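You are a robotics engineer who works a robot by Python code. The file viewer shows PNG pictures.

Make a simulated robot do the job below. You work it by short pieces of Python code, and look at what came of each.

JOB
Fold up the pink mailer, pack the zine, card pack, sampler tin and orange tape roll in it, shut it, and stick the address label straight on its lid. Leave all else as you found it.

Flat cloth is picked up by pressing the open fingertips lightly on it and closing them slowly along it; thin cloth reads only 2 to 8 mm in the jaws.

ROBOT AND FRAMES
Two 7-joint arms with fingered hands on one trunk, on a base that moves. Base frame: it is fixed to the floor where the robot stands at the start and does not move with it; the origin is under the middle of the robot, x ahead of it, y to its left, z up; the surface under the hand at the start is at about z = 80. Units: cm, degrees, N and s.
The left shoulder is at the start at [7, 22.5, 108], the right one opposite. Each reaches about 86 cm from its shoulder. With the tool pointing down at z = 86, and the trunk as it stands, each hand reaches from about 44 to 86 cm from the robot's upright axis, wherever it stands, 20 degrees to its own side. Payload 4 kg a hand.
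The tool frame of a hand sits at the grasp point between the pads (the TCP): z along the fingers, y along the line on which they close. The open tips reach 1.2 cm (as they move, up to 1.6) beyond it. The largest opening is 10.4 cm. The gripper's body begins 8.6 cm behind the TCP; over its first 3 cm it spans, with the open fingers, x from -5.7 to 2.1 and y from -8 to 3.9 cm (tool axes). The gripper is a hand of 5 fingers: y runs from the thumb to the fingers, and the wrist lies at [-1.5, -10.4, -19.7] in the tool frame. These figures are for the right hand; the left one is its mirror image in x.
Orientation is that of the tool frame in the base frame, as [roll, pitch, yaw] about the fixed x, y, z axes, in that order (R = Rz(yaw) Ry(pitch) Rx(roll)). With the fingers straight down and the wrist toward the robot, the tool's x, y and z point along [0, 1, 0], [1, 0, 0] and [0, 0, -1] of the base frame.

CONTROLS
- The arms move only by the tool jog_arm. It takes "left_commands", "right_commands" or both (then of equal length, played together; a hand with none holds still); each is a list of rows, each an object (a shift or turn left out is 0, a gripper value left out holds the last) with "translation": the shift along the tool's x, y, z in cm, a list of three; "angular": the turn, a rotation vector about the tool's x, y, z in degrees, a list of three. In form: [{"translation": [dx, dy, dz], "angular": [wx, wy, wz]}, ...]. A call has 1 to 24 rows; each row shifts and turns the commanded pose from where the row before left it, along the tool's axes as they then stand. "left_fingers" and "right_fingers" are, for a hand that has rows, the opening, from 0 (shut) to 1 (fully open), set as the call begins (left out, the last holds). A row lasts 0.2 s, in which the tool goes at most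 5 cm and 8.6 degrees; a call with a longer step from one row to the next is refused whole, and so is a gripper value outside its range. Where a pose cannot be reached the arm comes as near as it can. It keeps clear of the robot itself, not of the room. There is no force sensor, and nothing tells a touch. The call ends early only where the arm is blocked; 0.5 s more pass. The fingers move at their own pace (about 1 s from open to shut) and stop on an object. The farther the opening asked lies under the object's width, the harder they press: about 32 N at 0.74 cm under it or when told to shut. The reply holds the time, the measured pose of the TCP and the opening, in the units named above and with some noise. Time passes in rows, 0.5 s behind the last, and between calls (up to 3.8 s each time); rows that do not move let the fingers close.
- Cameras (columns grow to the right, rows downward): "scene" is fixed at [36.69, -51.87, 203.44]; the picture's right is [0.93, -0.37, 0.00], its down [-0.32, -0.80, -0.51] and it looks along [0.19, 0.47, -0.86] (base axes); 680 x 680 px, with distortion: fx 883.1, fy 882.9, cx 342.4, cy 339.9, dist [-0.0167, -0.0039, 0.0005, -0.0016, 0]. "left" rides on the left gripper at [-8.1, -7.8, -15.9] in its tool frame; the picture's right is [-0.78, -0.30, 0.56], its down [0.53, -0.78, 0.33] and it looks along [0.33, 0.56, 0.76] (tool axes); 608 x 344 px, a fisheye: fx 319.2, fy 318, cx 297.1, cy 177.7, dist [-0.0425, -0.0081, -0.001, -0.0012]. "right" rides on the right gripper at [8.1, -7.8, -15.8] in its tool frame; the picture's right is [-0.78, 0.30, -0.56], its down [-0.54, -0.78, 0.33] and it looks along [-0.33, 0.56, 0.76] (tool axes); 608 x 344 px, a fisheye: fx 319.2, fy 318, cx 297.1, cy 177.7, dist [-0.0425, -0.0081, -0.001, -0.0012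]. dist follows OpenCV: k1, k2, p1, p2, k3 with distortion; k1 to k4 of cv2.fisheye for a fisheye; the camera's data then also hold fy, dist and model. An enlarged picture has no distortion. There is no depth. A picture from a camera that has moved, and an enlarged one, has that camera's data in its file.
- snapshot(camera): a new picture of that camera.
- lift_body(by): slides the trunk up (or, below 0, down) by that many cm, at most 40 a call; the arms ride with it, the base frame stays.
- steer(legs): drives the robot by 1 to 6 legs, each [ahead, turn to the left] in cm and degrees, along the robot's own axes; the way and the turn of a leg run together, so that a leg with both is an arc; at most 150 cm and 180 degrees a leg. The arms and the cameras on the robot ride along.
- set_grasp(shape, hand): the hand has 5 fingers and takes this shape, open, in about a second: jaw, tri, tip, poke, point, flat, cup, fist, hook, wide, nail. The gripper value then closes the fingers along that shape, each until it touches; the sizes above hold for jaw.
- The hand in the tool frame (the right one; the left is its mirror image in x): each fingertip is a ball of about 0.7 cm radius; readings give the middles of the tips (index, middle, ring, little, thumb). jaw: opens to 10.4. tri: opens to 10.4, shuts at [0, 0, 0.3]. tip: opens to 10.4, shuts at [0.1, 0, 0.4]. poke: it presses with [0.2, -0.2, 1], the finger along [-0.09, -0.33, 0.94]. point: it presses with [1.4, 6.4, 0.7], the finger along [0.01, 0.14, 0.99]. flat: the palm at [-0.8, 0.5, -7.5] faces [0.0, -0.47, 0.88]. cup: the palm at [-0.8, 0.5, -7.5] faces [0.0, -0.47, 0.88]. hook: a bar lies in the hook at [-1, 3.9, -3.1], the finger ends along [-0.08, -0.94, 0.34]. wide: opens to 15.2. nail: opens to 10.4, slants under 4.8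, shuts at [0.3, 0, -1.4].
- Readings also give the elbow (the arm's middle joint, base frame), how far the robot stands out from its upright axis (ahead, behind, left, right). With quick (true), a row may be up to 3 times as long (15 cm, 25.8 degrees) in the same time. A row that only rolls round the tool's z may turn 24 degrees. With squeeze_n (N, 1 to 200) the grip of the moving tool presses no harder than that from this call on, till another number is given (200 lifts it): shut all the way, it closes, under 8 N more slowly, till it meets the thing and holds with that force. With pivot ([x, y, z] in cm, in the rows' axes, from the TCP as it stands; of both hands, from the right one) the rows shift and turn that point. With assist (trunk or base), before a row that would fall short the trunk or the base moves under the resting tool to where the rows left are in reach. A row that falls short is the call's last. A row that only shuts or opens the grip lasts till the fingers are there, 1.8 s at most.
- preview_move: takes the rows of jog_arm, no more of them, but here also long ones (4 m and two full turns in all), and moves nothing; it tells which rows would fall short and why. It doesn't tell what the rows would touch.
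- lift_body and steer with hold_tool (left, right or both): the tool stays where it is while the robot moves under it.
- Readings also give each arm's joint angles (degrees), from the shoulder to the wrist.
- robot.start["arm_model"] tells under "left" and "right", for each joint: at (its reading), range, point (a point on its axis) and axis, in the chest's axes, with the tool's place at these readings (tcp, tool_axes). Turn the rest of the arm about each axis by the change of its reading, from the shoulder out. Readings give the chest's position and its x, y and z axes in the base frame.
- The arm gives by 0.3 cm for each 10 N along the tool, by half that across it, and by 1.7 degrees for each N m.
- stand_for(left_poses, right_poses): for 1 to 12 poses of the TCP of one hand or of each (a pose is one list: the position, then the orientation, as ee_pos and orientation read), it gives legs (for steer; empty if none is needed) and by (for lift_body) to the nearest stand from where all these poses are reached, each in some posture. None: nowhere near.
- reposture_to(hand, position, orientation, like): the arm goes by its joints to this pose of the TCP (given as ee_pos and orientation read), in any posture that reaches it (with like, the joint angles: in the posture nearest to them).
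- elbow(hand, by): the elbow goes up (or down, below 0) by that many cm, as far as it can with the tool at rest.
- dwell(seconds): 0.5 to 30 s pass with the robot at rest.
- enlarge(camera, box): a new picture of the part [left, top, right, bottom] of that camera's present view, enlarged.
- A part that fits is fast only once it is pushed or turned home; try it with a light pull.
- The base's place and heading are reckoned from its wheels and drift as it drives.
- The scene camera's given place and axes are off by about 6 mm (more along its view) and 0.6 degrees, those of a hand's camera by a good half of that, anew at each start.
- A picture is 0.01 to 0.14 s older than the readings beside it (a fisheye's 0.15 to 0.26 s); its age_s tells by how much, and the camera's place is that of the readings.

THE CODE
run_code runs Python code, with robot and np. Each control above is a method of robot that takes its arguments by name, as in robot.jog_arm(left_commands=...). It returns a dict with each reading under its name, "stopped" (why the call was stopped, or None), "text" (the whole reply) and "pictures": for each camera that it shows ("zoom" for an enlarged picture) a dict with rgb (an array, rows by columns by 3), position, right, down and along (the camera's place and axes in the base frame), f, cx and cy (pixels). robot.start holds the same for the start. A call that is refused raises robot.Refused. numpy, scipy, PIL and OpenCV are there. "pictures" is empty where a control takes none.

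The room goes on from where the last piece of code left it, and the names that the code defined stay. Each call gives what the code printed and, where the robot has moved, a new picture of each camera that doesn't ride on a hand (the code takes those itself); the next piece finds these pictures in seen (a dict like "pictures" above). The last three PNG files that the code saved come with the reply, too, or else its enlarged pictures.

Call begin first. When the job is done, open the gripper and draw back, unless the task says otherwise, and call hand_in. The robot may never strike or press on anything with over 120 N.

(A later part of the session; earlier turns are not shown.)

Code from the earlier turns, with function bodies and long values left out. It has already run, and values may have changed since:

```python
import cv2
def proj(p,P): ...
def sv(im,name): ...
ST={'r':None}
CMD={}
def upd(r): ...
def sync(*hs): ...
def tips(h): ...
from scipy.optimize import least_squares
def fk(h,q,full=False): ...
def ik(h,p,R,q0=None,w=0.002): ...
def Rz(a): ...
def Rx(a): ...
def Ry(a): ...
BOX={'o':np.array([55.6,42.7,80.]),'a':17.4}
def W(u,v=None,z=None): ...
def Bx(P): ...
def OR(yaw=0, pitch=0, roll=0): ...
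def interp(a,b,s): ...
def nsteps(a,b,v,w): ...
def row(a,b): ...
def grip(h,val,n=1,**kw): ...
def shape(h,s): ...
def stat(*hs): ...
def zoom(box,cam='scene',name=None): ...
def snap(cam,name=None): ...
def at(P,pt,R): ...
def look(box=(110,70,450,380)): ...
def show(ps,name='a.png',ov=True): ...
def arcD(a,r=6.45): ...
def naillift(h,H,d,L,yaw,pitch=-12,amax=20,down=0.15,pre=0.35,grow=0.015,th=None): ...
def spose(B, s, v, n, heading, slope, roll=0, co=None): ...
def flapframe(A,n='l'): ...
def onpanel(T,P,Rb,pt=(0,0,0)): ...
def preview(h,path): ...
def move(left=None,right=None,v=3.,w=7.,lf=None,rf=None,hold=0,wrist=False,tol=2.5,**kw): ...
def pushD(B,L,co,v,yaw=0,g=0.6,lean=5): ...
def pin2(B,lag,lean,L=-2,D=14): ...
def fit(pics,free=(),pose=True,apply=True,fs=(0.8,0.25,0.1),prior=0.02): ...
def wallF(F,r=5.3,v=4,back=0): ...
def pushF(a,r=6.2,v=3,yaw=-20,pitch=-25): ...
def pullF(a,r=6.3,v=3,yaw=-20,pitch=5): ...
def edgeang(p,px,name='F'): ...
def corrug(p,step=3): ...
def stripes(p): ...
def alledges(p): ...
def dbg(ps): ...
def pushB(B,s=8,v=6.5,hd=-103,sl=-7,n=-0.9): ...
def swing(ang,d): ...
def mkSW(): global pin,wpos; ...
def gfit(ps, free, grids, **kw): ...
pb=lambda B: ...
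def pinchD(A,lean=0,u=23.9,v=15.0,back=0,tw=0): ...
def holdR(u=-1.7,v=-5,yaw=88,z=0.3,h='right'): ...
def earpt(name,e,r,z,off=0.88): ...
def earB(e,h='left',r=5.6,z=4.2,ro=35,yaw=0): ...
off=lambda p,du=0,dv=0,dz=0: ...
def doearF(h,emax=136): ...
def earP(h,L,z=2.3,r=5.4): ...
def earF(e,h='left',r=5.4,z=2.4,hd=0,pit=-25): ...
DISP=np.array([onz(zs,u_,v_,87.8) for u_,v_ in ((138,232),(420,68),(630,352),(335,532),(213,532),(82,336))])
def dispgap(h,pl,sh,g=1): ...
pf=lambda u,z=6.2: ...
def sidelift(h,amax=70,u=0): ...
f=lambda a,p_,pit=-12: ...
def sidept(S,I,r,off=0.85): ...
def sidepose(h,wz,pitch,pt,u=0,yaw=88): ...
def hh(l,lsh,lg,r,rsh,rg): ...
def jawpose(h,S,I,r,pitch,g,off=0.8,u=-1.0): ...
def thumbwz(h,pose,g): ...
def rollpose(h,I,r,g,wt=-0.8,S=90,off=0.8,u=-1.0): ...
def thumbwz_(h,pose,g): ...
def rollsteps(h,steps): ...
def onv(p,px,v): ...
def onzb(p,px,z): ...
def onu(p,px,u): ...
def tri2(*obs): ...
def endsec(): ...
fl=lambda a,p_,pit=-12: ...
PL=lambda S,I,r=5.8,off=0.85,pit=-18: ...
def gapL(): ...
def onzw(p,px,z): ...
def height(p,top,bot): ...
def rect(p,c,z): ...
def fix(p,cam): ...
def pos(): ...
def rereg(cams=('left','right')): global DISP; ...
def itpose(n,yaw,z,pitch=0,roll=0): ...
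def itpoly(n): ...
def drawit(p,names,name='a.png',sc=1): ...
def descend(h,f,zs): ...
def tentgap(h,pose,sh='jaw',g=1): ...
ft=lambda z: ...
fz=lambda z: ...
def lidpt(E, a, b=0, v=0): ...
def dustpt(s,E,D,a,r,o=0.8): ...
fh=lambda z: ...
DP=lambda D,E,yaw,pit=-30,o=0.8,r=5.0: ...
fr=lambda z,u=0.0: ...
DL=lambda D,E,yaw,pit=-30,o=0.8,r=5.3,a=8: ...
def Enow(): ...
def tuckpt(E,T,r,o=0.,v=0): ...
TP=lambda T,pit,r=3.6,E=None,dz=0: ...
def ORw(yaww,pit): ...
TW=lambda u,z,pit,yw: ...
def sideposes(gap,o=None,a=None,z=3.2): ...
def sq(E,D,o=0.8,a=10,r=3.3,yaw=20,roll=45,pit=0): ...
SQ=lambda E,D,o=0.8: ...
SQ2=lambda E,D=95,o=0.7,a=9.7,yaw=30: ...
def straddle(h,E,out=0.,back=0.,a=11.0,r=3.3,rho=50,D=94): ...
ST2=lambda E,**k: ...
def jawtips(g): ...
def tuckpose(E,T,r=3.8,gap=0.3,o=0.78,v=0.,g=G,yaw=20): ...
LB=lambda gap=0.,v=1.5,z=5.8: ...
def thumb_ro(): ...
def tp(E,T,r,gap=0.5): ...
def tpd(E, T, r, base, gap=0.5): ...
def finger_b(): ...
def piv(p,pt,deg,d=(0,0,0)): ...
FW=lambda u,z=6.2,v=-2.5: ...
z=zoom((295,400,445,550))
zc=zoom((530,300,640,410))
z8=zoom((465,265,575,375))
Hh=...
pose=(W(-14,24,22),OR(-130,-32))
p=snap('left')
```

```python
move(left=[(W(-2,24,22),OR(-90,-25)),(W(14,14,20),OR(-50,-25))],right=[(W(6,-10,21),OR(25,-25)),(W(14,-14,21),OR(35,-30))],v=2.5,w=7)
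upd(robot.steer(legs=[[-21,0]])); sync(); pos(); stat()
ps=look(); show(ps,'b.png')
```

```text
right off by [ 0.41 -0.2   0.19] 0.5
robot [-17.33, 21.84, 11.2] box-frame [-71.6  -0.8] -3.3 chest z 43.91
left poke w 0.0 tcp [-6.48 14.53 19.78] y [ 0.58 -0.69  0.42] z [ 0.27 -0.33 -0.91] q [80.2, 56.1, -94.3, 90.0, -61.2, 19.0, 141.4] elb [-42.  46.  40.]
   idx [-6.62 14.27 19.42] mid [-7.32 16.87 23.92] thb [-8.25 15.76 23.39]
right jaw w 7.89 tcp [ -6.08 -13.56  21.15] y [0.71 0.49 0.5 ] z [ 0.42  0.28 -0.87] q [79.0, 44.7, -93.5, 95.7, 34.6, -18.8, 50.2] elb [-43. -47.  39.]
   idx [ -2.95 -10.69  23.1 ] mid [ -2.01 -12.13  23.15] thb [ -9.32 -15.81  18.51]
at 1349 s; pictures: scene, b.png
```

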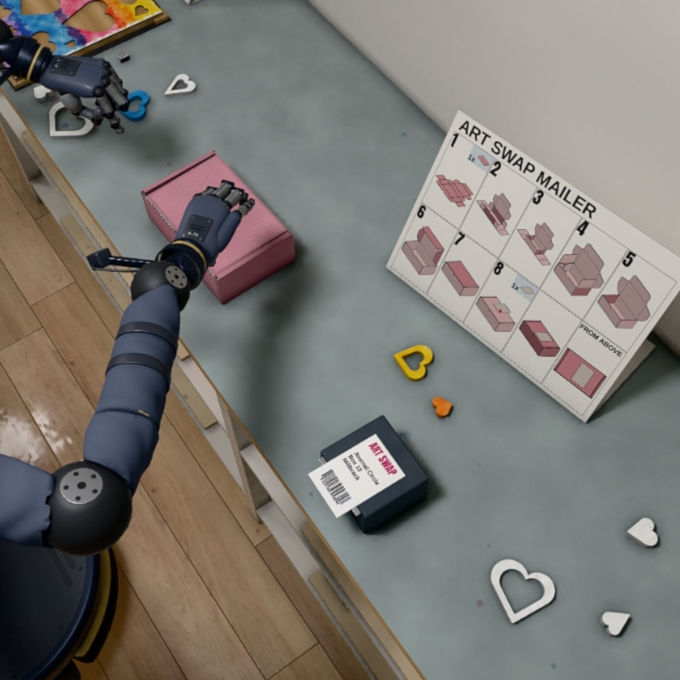

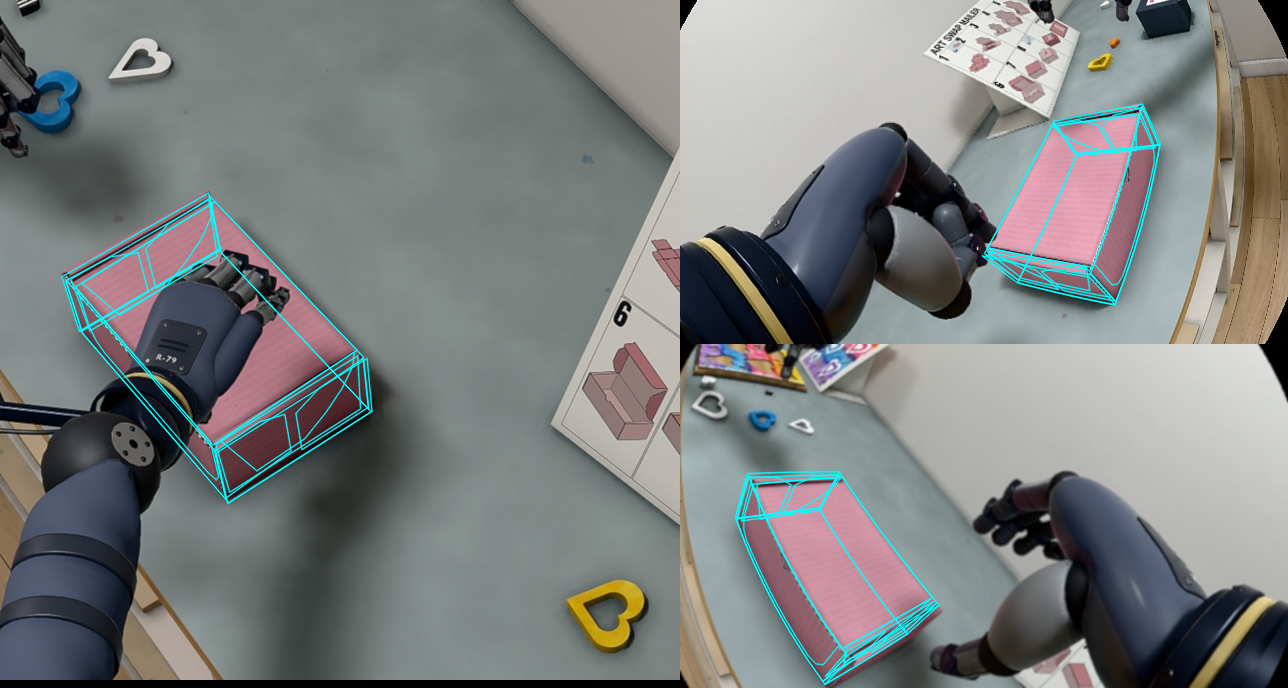

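```python
rereg(); print(BOX)
zs=zoom((295,400,445,550))
LPX={'nl':(59,333),'nr':(189,532),'fr':(499,342),'fl':(364,154)}
for k,px in LPX.items(): print(k,onzw(zs,px,8.2 if k[0]=='n' else 7.8))
def show_ik(h,poses):
    q0=None
    for p in poses:
        q,e=ik(h,*p,q0); q0=q; pts=fk(h,q,True)[2]; print(np.round(q),round(e,2),'elb',np.round(Bx(pts[3])),'wr',np.round(Bx(pts[5])))
V1=(np.array([42,-12.5,99.]),ORw(11.5,-50)); V2=(np.array([42.5,-11.8,91.]),ORw(11.5,-75))
show_ik('right',[V1,V2,(np.array([49.5,-10.3,88.2]),ORw(11.5,-80)),(W(-5,-1.9,9.3),OR(0,-78))])
```

```text
fit d [ 0.01  0.38 -0.21] {} med 0.04
fit d [-0.03 -1.21 -0.21] {} med 0.07
drift [ 0.27 -1.18  0.  ] -0.21
{'o': array([51.92, 39.8 , 80.03]), 'a': np.float64(14.127461569379063)}
nl [ 47.9  -10.08  88.23]
nr [ 48.99 -17.58  88.23]
fr [ 60.29 -15.81  87.83]
fl [59.18 -8.32 87.83]
[  67.   93. -109.  113.  -68.  -42.  150.] 0.0 elb [-67. -56.  43.] wr [-44. -49.  24.]
[  46.   68. -111.   84.  -81.  -87.  165.] 0.0 elb [-57. -54.  33.] wr [-44. -48.   6.]
[ 34.  54. -86.  63. -90. -80. 170.] 0.96 elb [-55. -49.  27.] wr [-36. -48.   2.]
[ 41.   2. -85.  50. -84. -73. 133.] 0.0 elb [-44. -24.  19.] wr [-26.  -3.   3.]
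at 1349 s; pictures: 1901_zoom.png, 1904_zoom.png
```

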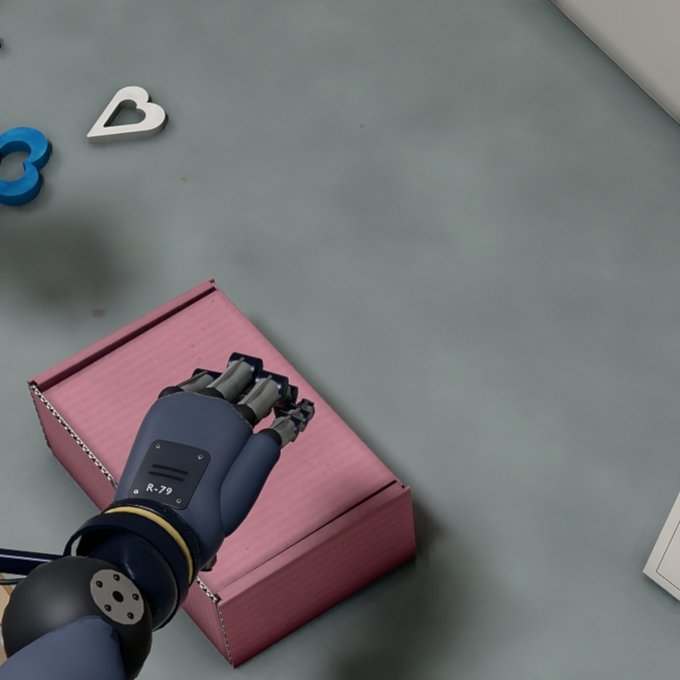

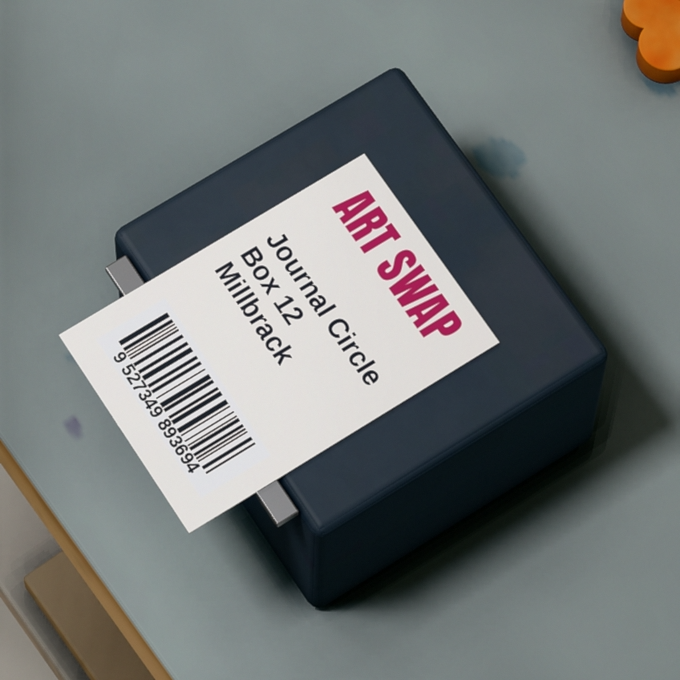

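```python
PICK=(np.array([49.9,-13.6,88.2]),ORw(8.7,-80)); PLACE=(W(-4.5,-1.9,9.3),OR(0,-78))
print('shoulder',np.round(Bx(fk('right',ST['r']['right_joint angles'],True)[2][1]),1))
for dz in(0,12,20):
    for q0 in([10,20,-20,90,0,0,0],[30,30,-60,90,-40,-30,90]):
        for p in(PICK,PLACE):
            q,e=ik('right',p[0]+[0,0,dz],p[1],np.array(q0,float)); pts=fk('right',q,True)[2]; print(dz,np.round(q),round(e,2),'elb',np.round(Bx(pts[3])-[0,0,dz]),'wr',np.round(Bx(pts[5])-[0,0,dz]))
# table edge
pl=snap('left'); print(onzb(zs,(0,440),0),onzb(zs,(172,678),0),onzb(fix(seen['scene'],'scene'),(100,245),0))
```

```text
shoulder [-65.4 -23.4  43.9]
0 [ 5. 29.  1. 56. 15. 53. 18.] 0.0 elb [-62. -40.  15.] wr [-36. -51.   1.]
0 [ 19. -19.  -9.  48.   7.  47. -23.] 0.0 elb [-53. -13.  15.] wr [-26.  -3.   3.]
0 [ 31.  55. -81.  62. -90. -78. 170.] 1.52 elb [-56. -50.  26.] wr [-37. -49.   2.]
0 [ 40.   2. -82.  48. -86. -72. 133.] 0.0 elb [-44. -23.  19.] wr [-26.  -3.   3.]
12 [-3. 33. 11. 84. 16. 31. 19.] 0.0 elb [-66. -42.   4.] wr [-36. -51.   1.]
12 [ 13. -21. -13.  77.  16.  24. -36.] 0.0 elb [-56. -12.   2.] wr [-26.  -3.   3.]
12 [ 26.  70. -64.  84. -91. -66. 165.] 0.0 elb [-61. -54.  20.] wr [-36. -51.   1.]
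12 [ 39.  10. -68.  77. -82. -61. 110.] 0.0 elb [-44. -28.   7.] wr [-26.  -3.   3.]
20 [-4. 36. 15. 96. 18. 18. 21.] 0.0 elb [-66. -43.  -3.] wr [-36. -51.   1.]
20 [ 16. -21. -17.  88.  48.  15. -69.] 0.01 elb [-55. -12.  -5.] wr [-26.  -3.   3.]
20 [ 26.  79. -58.  96. -84. -60. 160.] 0.0 elb [-63. -56.  17.] wr [-36. -51.   1.]
20 [ 40.  10. -61.  88. -74. -56.  95.] 0.0 elb [-44. -29.  -1.] wr [-26.  -3.   3.]
[-18.13 -46.33   0.  ] [-18.58 -56.08   0.  ] [-17.25  12.06   0.  ]
at 1349 s; pictures: none, as the robot has not moved
```

```python
upd(robot.lift_body(by=-10,hold_tool='both')); sync(); 
r=upd(robot.elbow(hand='right',by=-20)); stat('right'); pos()
V0=(W(-12,-35,22),OR(10,-45)); V1=(np.array([42,-14.8,99.]),ORw(8.7,-55))
move(right=[V0],v=2.5,w=6); upd(robot.elbow(hand='right',by=-12)); stat('right')
move(right=[V1],v=2.5,w=6); stat('right')
p=snap('right'); sv(cv2.resize(p['rgb'],None,fx=2,fy=2),'a.png')
```

```text
right jaw w 7.89 tcp [ -6.02 -12.74  21.08] y [0.71 0.49 0.5 ] z [ 0.41  0.28 -0.87] q [50.3, 28.4, -32.0, 98.8, 50.8, -57.8, 2.7] elb [-42. -39.  16.]
   idx [-2.9  -9.85 23.02] mid [ -1.95 -11.27  23.07] thb [ -9.24 -15.    18.44]
robot [-17.33, 21.85, 11.2] box-frame [-71.5  -0.5] -2.9 chest z 33.92
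right elbow low [-58.65 -48.84  13.83]
right jaw w 7.89 tcp [-11.98 -35.06  21.83] y [0.7  0.12 0.71] z [ 0.7   0.12 -0.71] q [19.9, 22.7, 14.4, 116.7, 42.2, -59.3, -11.7] elb [-54. -37.   6.]
   idx [ -8.58 -33.86  24.81] mid [ -8.34 -35.55  24.84] thb [-15.05 -35.6   18.25]
right elbow low [-66.92 -36.99   3.69]
right jaw w 7.89 tcp [-23.1  -50.61  18.88] y [ 0.57 -0.06  0.82] z [ 0.81 -0.08 -0.58] q [-4.6, 22.3, 41.4, 120.3, 60.8, -42.5, -26.4] elb [-67. -37.   4.]
   idx [-20.06 -50.32  22.43] mid [-20.28 -52.02  22.44] thb [-25.54 -50.38  14.83]
at 1359 s; pictures: scene, a.png
```

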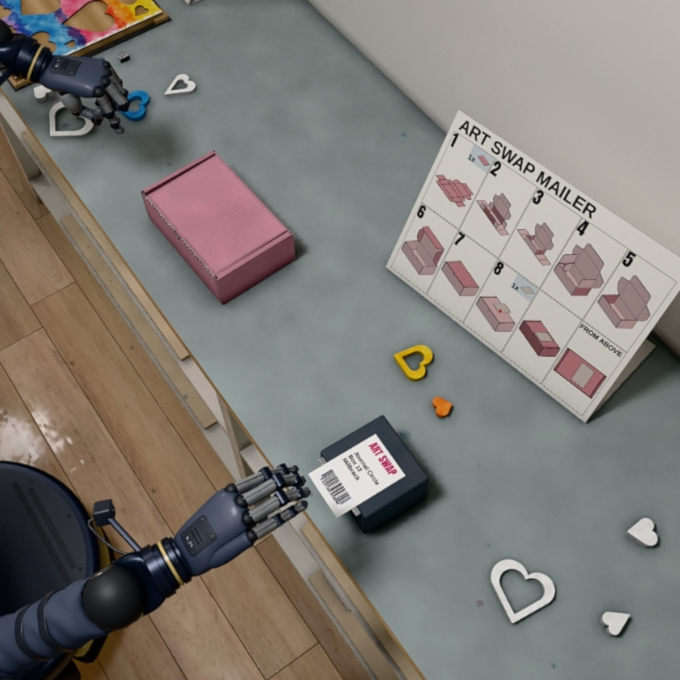

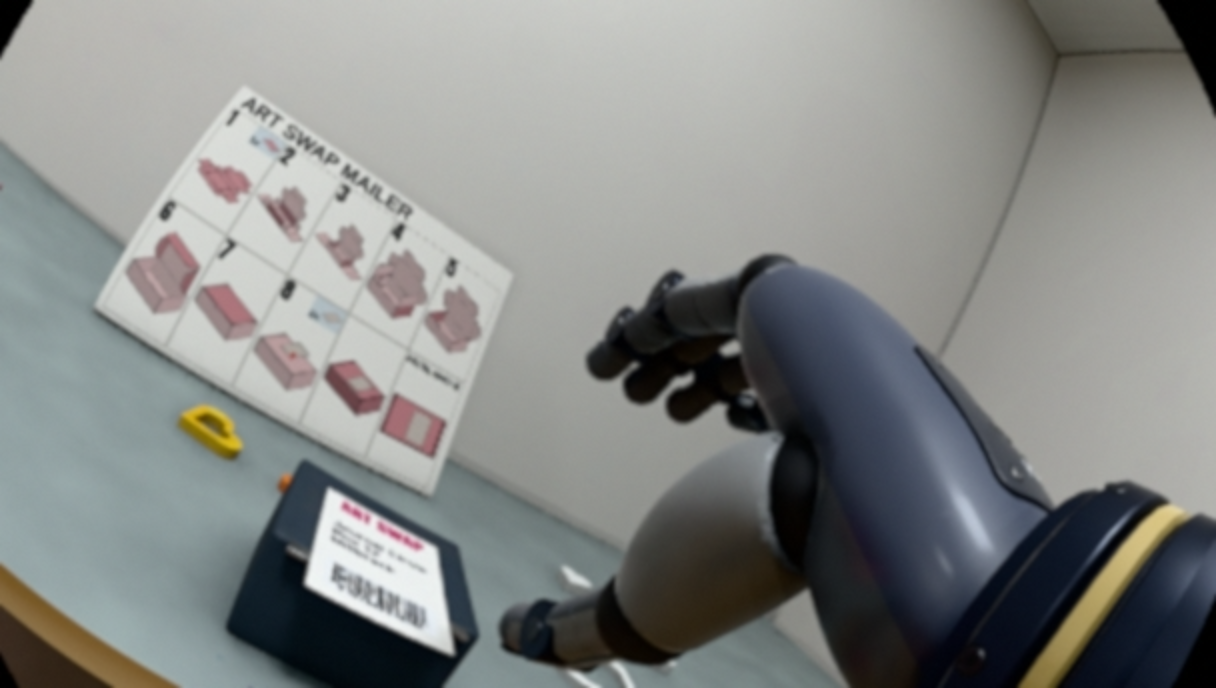

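```python
zr1=zoom((125,225,243,343),'right'); sv(zr1['rgb'],'a.png')
def quad(p,thr=None,seed=None):
    g=p['rgb'].astype(float); m=(g.min(2)>thr).astype(np.uint8)
    m=cv2.morphologyEx(m,cv2.MORPH_CLOSE,np.ones((5,5),np.uint8))
    cs,_=cv2.findContours(m,cv2.RETR_EXTERNAL,cv2.CHAIN_APPROX_NONE)
    c=max([c for c in cs if seed is None or cv2.pointPolygonTest(cv2.convexHull(c),seed,False)>0],key=cv2.contourArea); h=cv2.convexHull(c)
    for e in np.arange(2,40,1.):
        a=cv2.approxPolyDP(h,e,True)
        if len(a)==4: break
    a=a[:,0].astype(float); P=c[:,0].astype(float); Ls=[]
    for i in range(4):
        p0,p1=a[i],a[(i+1)%4]; d=(p1-p0)/np.linalg.norm(p1-p0); n=np.array([-d[1],d[0]]); t=(P-p0)@d/np.linalg.norm(p1-p0)
        s=P[(abs((P-p0)@n)<5)&(t>0.1)&(t<0.9)]; vx,vy,x0,y0=cv2.fitLine(s.astype(np.float32),cv2.DIST_HUBER,0,0.01,0.01).ravel(); Ls.append(np.cross([x0,y0,1],[x0+vx,y0+vy,1]))
    X=np.array([np.cross(Ls[i-1],Ls[i]) for i in range(4)]); return X[:,:2]/X[:,2:]
qr=quad(zr1,165,(330,300)); qs=quad(zs,160,(280,340)); print(np.round(qr,1),np.round(qs,1))
```

```text
[[283.9  90.5]
 [504.2 198.5]
 [524.2 435.9]
 [205.6 305.8]] [[363.7 153.7]
 [498.3 341.6]
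 [188.6 532.4]
 [ 58.4 334.6]]
at 1359 s; pictures: a.png
```

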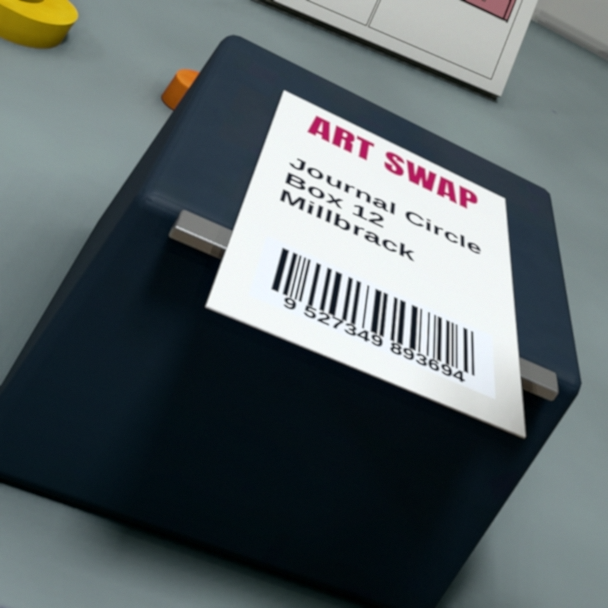

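```python
for i,n in enumerate(['fl','fr','nr','nl']):
    X,e=tri2((zr1,qr[i]),(zs,qs[i])); print(n,np.round(W(*X),2),e)
LW,LL=7.6,11.4
OBJ=np.array([(LL,LW/2,0),(LL,-LW/2,0),(0,-LW/2,0),(0,LW/2,0)])
def labelpose(obs,x0,free=range(6)):
    free=list(free)
    def res(y):
        x=np.array(x0,float); x[free]=y; R=Rz(x[3])@Ry(x[4])@Rx(x[5]); P=x[:3]+OBJ@R.T
        return np.concatenate([((proj(p,P)-q)[np.isfinite(q)]).ravel()/p['f']*np.linalg.norm(P.mean(0)-p['position']) for p,q in obs])
    s=least_squares(res,np.array(x0,float)[free]); x=np.array(x0,float); x[free]=s.x; return x,np.abs(s.fun).max()
x0=[48.5,-13.8,88,8.7,0,0]
print('right',labelpose([(zr1,qr)],x0)); print('right flat',labelpose([(zr1,qr)],x0,range(4))); print('scene flat',labelpose([(zs,qs)],x0,range(4))); print('both',labelpose([(zr1,qr),(zs,qs)],x0))
for px,px2 in(((170,233),(106,268)),((555,384),(280,520))): X,e=tri2((zr1,px),(zs,px2)); print('bar',np.round(W(*X),2),e)
```

```text
fl [59.33 -7.96 87.24] [0.1, 0.1]
fr [ 60.45 -15.49  87.25] [0.1, 0.1]
nr [ 49.13 -17.21  87.29] [0.09, 0.09]
nl [48.   -9.65 87.26] [0.08, 0.08]
right (array([ 48.5 , -13.35,  87.37,   8.63,   0.12,  -0.22]), np.float64(0.00909398562698266))
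right flat (array([ 48.52, -13.35,  87.34,   8.69,   0.  ,   0.  ]), np.float64(0.02711966814341758))
scene flat (array([ 48.51, -13.59,  87.53,   8.41,   0.  ,   0.  ]), np.float64(0.009141468636225426))
both (array([ 48.58, -13.41,  87.29,   8.44,   0.13,  -0.28]), np.float64(0.12310834444484815))
bar [50.28 -8.1  86.96] [0.08, 0.08]
bar [ 51.85 -17.93  87.23] [0.12, 0.12]
at 1359 s; pictures: none, as the robot has not moved
```

```python
shape('right','tri')
for g in(0.35,0.2,0.1,0.0):
    w=grip('right',g,3); print(g,w,np.round(np.array(ST['r']['right_fingertips'])[[0,1,2,4]],2).tolist())
z=zoom((270,150,420,300),'right'); sv(z['rgb'],'a.png')
```

```text
0.35 3.58 [[0.84, 2.48, 0.39], [-0.98, 2.46, 0.4], [-2.51, -0.72, -5.43], [0.03, -2.59, 0.31]]
0.2 2.04 [[0.84, 1.74, 0.48], [-0.94, 1.76, 0.36], [-2.51, -0.72, -5.43], [-0.05, -1.82, 0.36]]
0.1 0.95 [[0.81, 1.24, 0.39], [-0.84, 1.2, 0.41], [-2.55, -0.68, -5.68], [-0.04, -1.3, 0.36]]
0.0 0.0 [[0.86, 0.24, 0.33], [-0.9, 0.02, 0.21], [-2.5, -0.7, -5.89], [0.02, 0.02, 0.13]]
at 1366 s; pictures: scene, a.png
```

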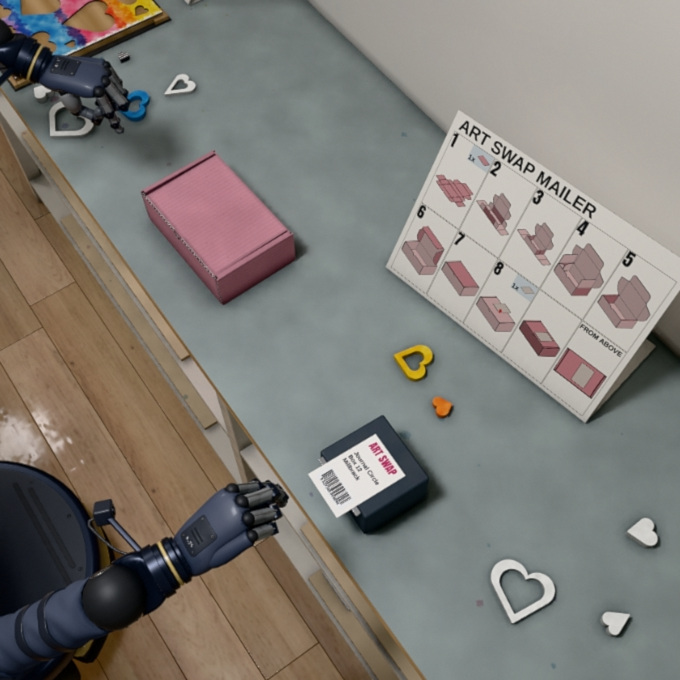

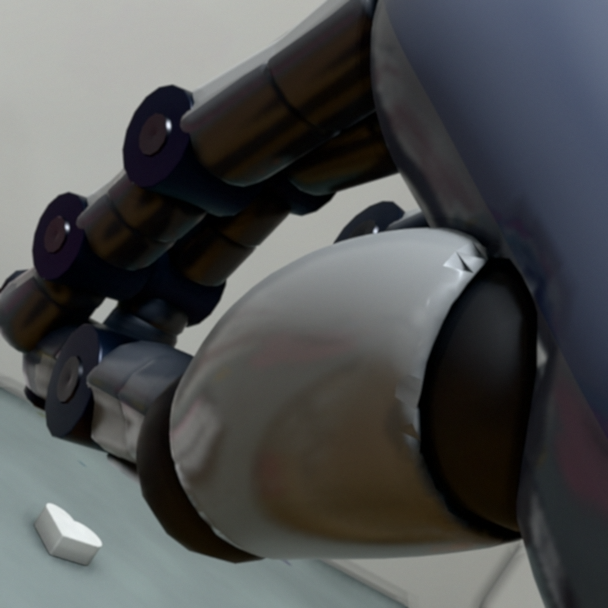

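```python
grip('right',0.25,3)
LB0=np.array([48.52,-13.36,87.32]); LA=8.6
PQ=np.array([0,-0.03,0.35])
def lp(d,dz=0,pit=-88):
    R=ORw(LA,pit); return (LB0+Rz(LA)@np.array([d,0,dz])-R@PQ,R)
move(right=[lp(-7,5,-72),lp(-3,0)],v=1.5,w=5,hold=2); stat('right')
def ltips(): return np.round((tips('right')[[0,1,4]]-LB0)@Rz(LA),2).tolist()
print(ltips())
p=snap('right'); sv(cv2.resize(p['rgb'],None,fx=2,fy=2),'a.png'); z=zoom((265,390,445,570)); sv(z['rgb'],'b.png')
```

```text
right elbow low [-58.18 -24.97   1.53]
right tri w 2.7 tcp [-19.91 -50.31   7.4 ] y [ 0.03 -0.    1.  ] z [ 0.99 -0.1  -0.03] q [11.0, -0.6, 52.8, 79.9, 125.6, -60.1, -120.1] elb [-58. -25.   2.]
   idx [-19.44 -49.5    9.39] mid [-19.48 -51.24   9.43] thb [-19.67 -50.23   5.33]
[[-3.26, 0.91, 2.1], [-3.14, -0.82, 2.14], [-3.42, 0.16, -1.96]]
at 1370 s; pictures: scene, a.png, b.png
```

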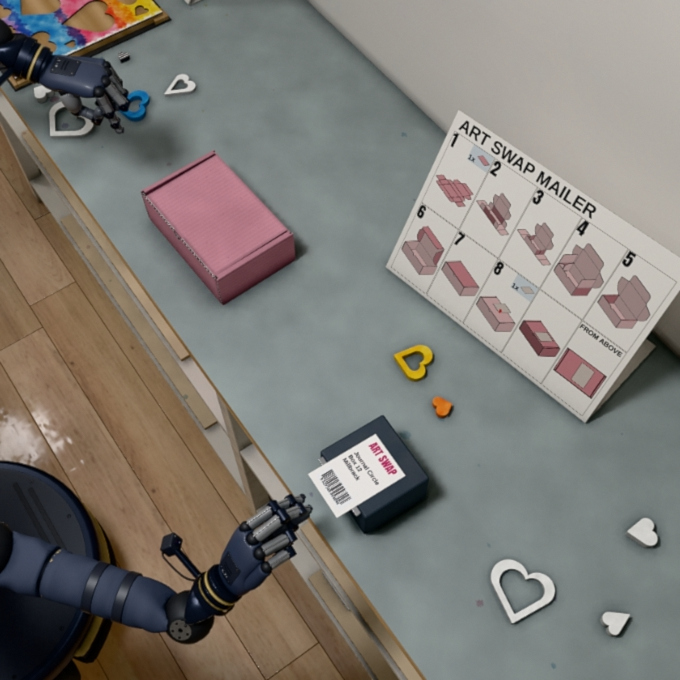

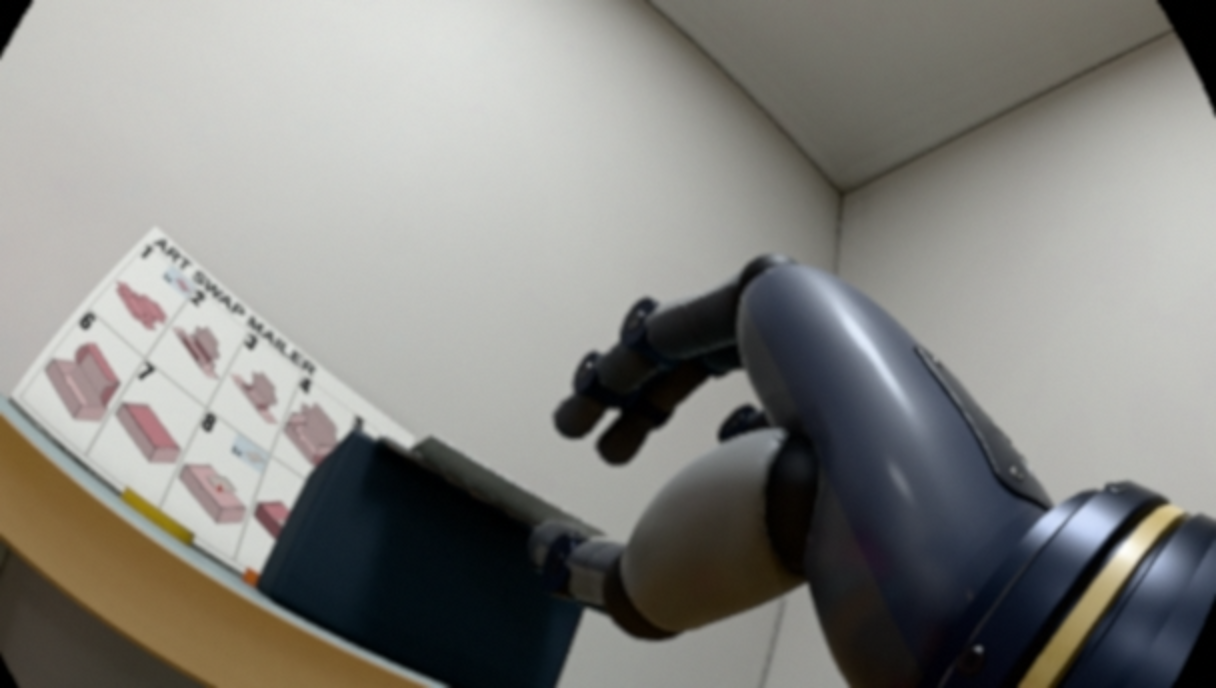

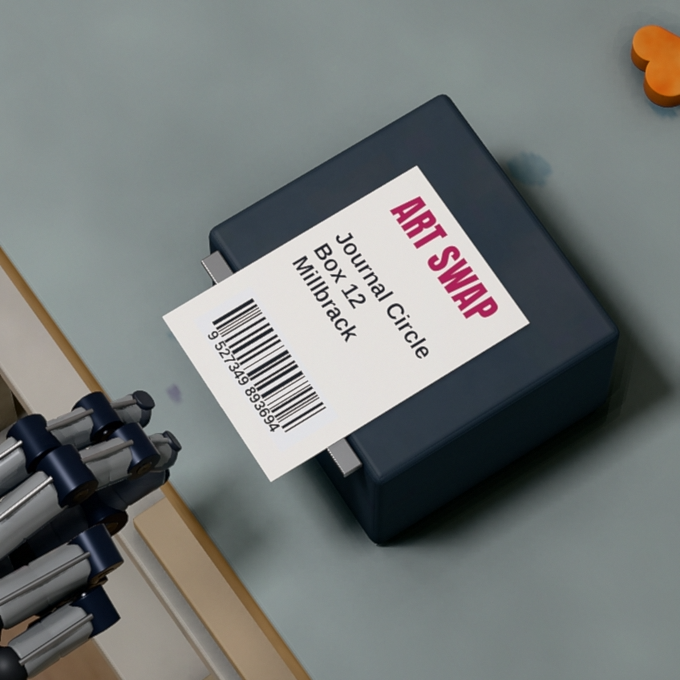

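```python
def prev(h,poses,v=6,w=10):
    seq=[CMD[h]]
    for p in poses:
        k=nsteps(seq[-1],p,v,w); a=seq[-1]; seq+=[interp(a,p,(j+1)/k) for j in range(k)]
    N=len(seq)-1; idx=sorted(set(np.round(np.linspace(0,N,min(N,24)+1)).astype(int)))
    return robot.preview_move(**{h+'_commands':[row(seq[a],seq[b]) for a,b in zip(idx[:-1],idx[1:])]})['text']
PL=lambda u,z,pit,v=-1.9,yaw=0:at((u,v,z),PQ,OR(yaw,pit))
carry=[lp(1.1),lp(-3,6,-80),PL(-14,16,-75,v=-25),PL(-4.6,15,-70),PL(-4.2,10.8,-70),PL(-9,11,-70)]
print(prev('right',carry))
show_ik('right',carry)
q0=np.array([3,32,8,80,16,35,19.])
for p in carry:
    q,e=ik('right',*p,q0); q0=q; print('alt',np.round(q),round(e,2))
```

```text
every row is in reach
right fingertips at the last pose, as now bent (base frame): [[44.1, 36.8, 92.8], [44.6, 35.0, 92.8], [38.7, 32.0, 92.3], [38.3, 30.7, 92.4], [42.9, 35.6, 89.0]]
[  17.    2.   51.   72.  124.  -59. -123.] 0.0 elb [-55. -26.   2.] wr [-36. -50.  -2.]
[  6.   3.  46.  98. 113. -43. -99.] 0.0 elb [-61. -27.   1.] wr [-41. -50.   7.]
[  1. -21.  19. 116.  79. -28. -90.] 0.0 elb [-62. -12.   3.] wr [-36. -27.  11.]
[ 13. -21. -17.  89.  76.  14. -97.] 0.0 elb [-56. -11.   4.] wr [-27.  -3.  12.]
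[ 16. -13. -25.  83.  70.  23. -81.] 0.0 elb [-55. -16.   3.] wr [-27.  -3.   8.]
[  7. -14. -25.  93.  71.  21. -86.] 0.0 elb [-60. -15.   2.] wr [-31.  -3.   8.]
alt [ 1. 29.  8. 73. 15. 47. 18.] 0.0
alt [-13.  33.  18.  98.  18.  25.  19.] 0.0
alt [ -3.   5.  -0. 116.   2.  -1.   4.] 0.0
alt [ 20.  -8. -32.  89. -85. -30.  80.] 0.01
alt [ 21.  -4. -36.  83. -94. -34.  94.] 0.0
alt [ 13.  -3. -37.  93. -92. -34.  88.] 0.0
at 1370 s; pictures: scene
```

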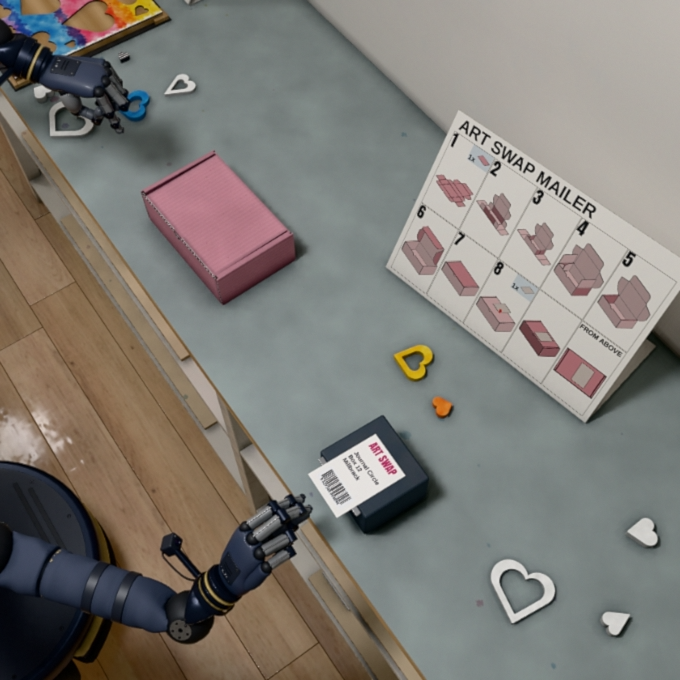

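```python
def lcorn(x): return np.array(x[:3])+OBJ@(Rz(x[3])@Ry(x[4])@Rx(x[5])).T
def drawq(p,P,col=(0,255,255)):
    im=p['rgb'].copy(); q=proj(p,P); cv2.polylines(im,[np.round(q*8).astype(np.int32)],True,col,1,cv2.LINE_AA,3); return im
X0=np.r_[LB0,LA,0,0]
z0=zoom((190,170,330,310),'right')
move(right=[lp(1.3,-0.05)],v=0.6,hold=2); print(ltips())
z1=zoom((200,150,340,290),'right'); sv(np.hstack([drawq(z0,lcorn(X0)),drawq(z1,lcorn(X0))]),'a.png'); z=zoom((265,390,445,570)); sv(z['rgb'],'b.png')
```

```text
right elbow low [-54.71 -26.71   2.66]
[[1.25, 0.71, 1.99], [1.38, -1.02, 2.02], [1.09, -0.03, -2.07]]
at 1372 s; pictures: scene, a.png, b.png
```

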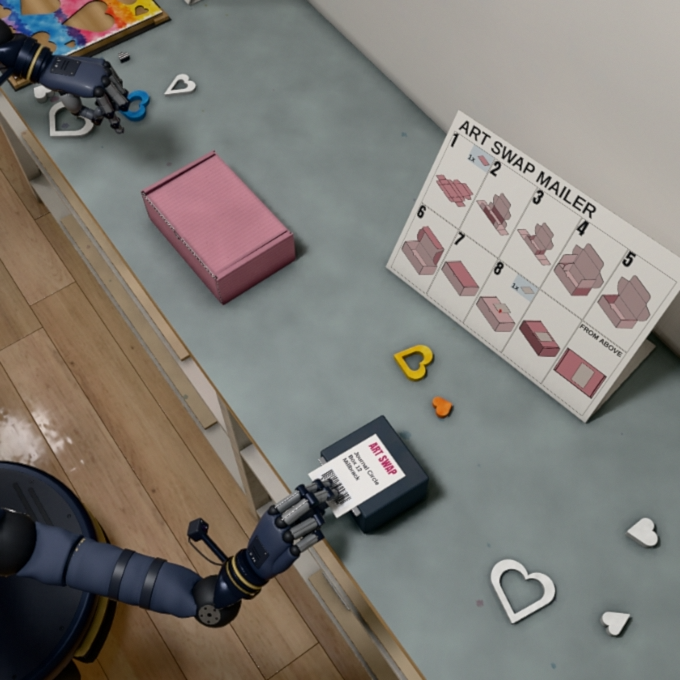

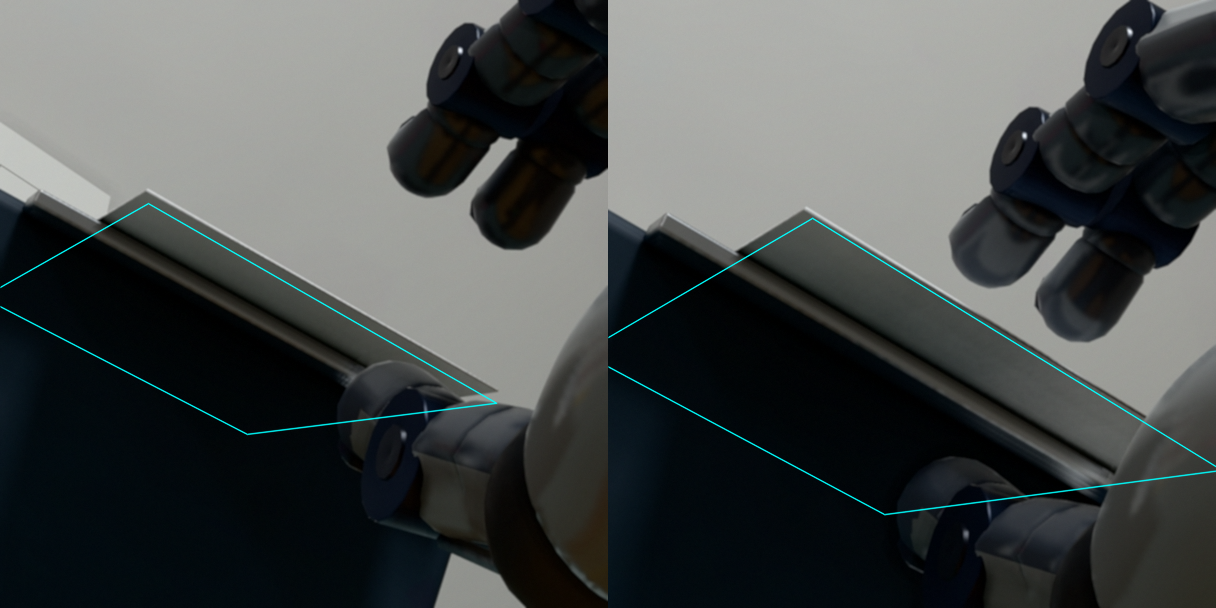

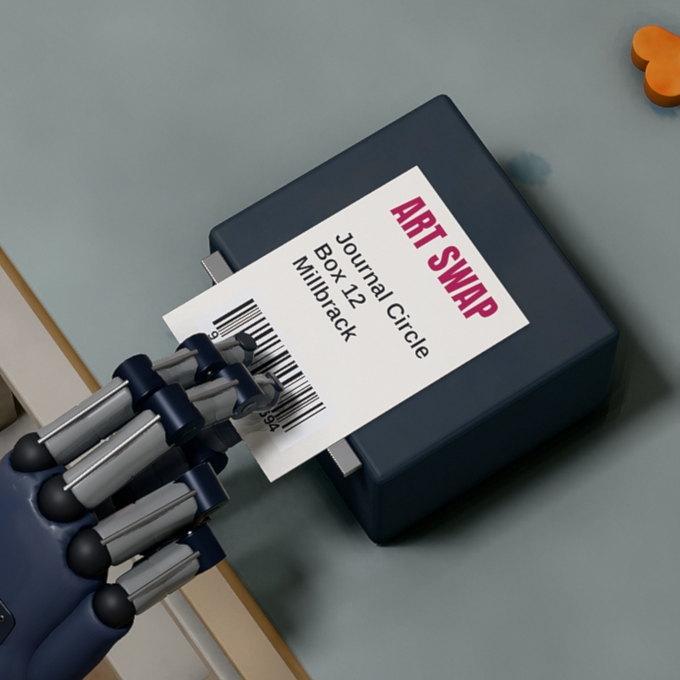

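```python
move(right=[lp(1.25,0.1,-90)],v=0.3,hold=1)
print(grip('right',0.08,3),ltips())
print(grip('right',0.0,6,squeeze_n=7),ltips()); print(np.round(np.array(ST['r']['right_fingertips'])[[0,1,4]],2).tolist())
z1=zoom((200,150,340,290),'right'); z=zoom((265,390,445,570)); sv(z1['rgb'],'a.png'); sv(drawq(z,lcorn(np.r_[48.51,-13.59,87.53,8.41,0,0])),'b.png')
```

```text
right elbow low [-54.23 -26.38   2.94]
0.63 [[1.26, 0.66, 1.19], [1.23, -1.0, 1.13], [1.1, -0.1, -1.23]]
0.0 [[1.29, 0.9, 0.7], [1.18, -0.89, 0.86], [1.06, -0.05, -0.39]]
[[0.99, 0.6, 0.4], [-0.8, 0.76, 0.29], [0.04, -0.49, 0.18]]
at 1376 s; pictures: scene, a.png, b.png
```

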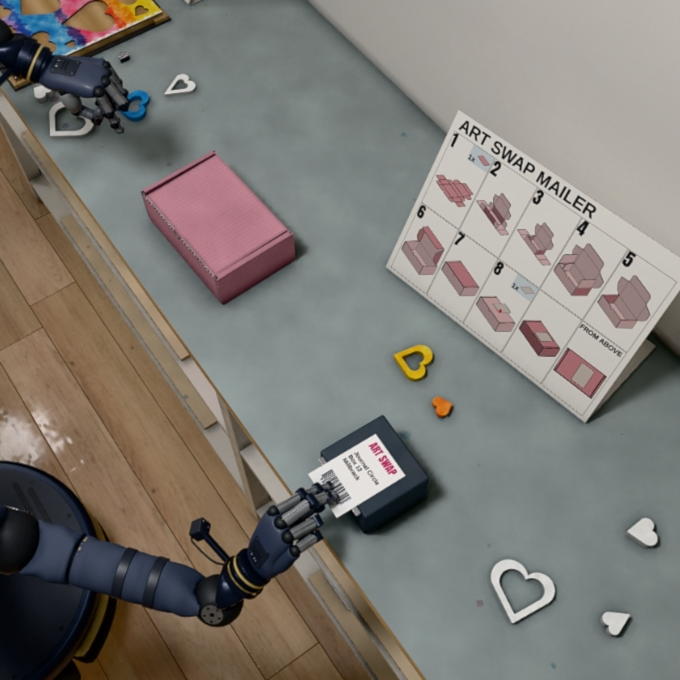

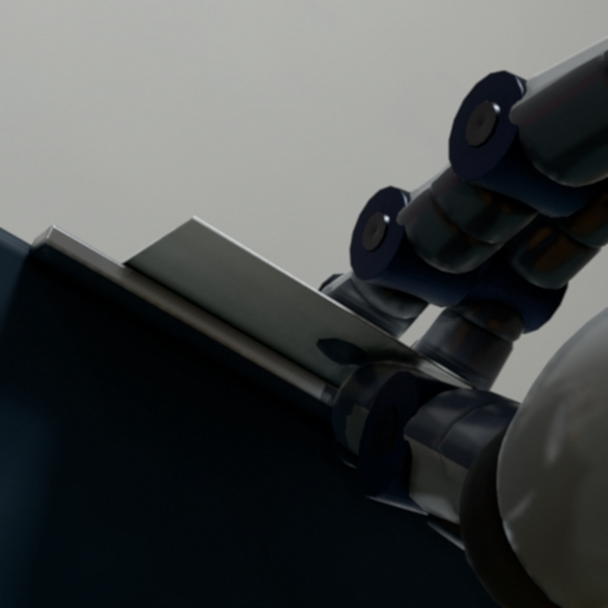

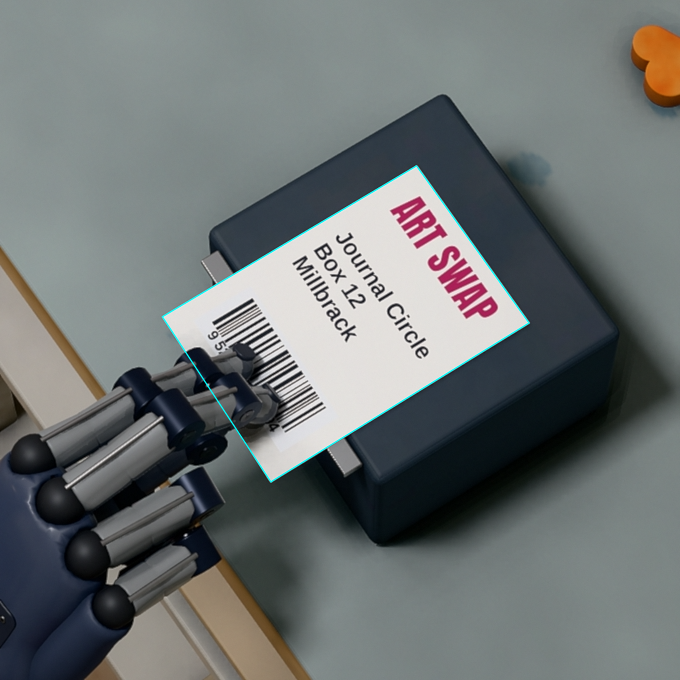

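```python
move(right=[lp(1.15,0.9,-86)],v=0.15,w=1,hold=2); print(ltips())
z1=zoom((170,140,340,310),'right'); z=zoom((265,390,445,570)); sv(z1['rgb'],'a.png'); sv(drawq(z,lcorn(np.r_[48.51,-13.59,87.53,8.41,0,0])),'b.png')
```

```text
right elbow low [-55.68 -26.65   2.17]
[[1.19, 1.06, 1.53], [1.23, -0.83, 1.56], [0.91, 0.05, 0.33]]
at 1377 s; pictures: scene, a.png, b.png
```

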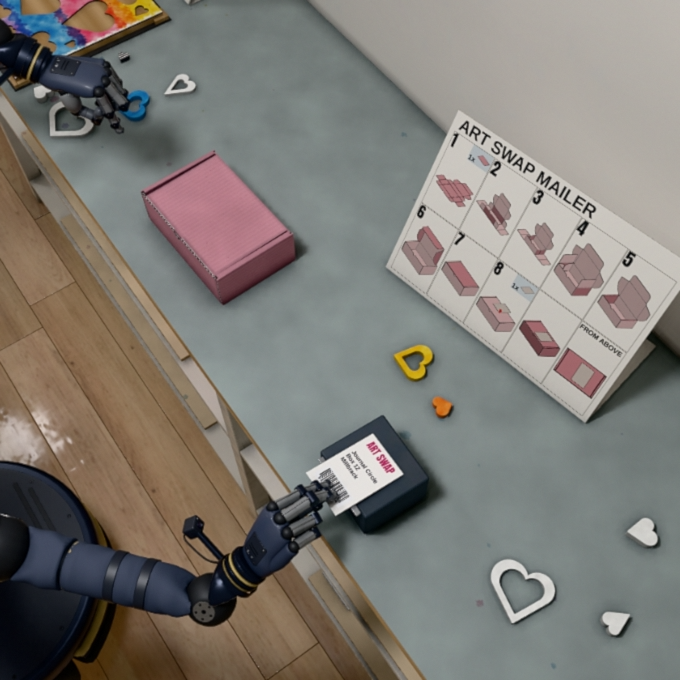

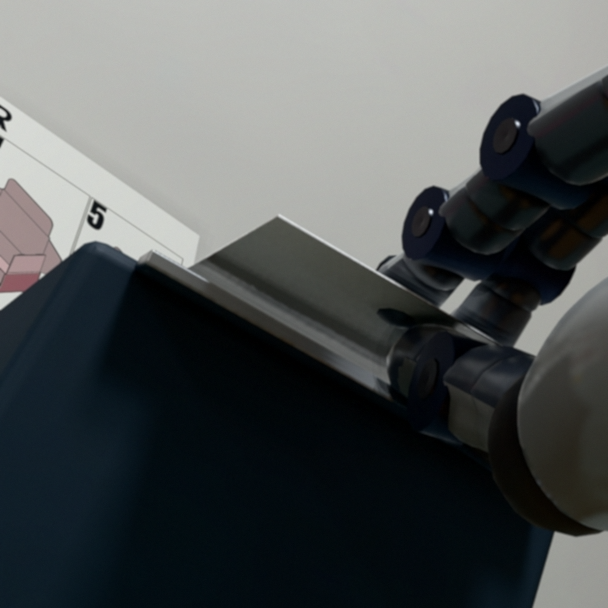

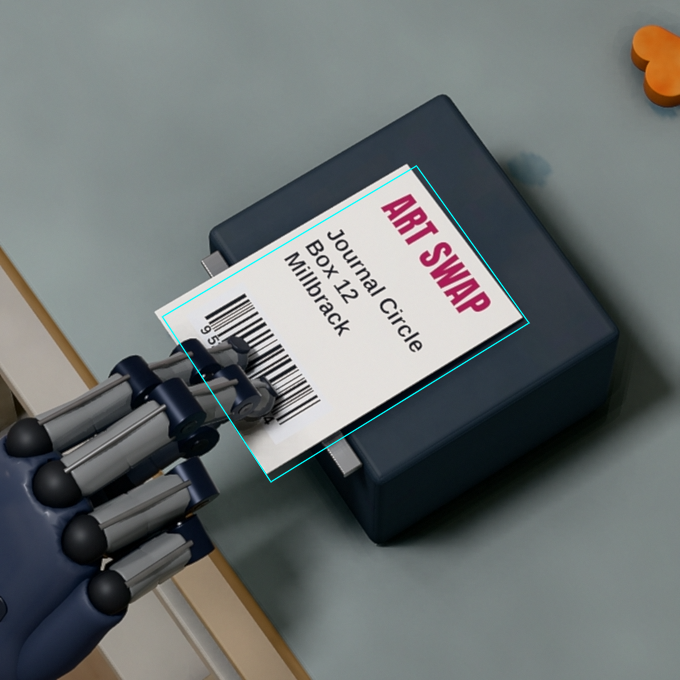

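```python
move(right=[lp(0.5,3,-86),lp(-2,8,-82)],v=0.7,w=2,hold=2)
z1=snap('right'); z=zoom((245,380,445,580)); sv(cv2.resize(z1['rgb'],None,fx=2,fy=2),'a.png'); sv(z['rgb'],'b.png')
```

```text
right elbow low [-59.82 -27.09   1.15]
at 1380 s; pictures: scene, a.png, b.png
```

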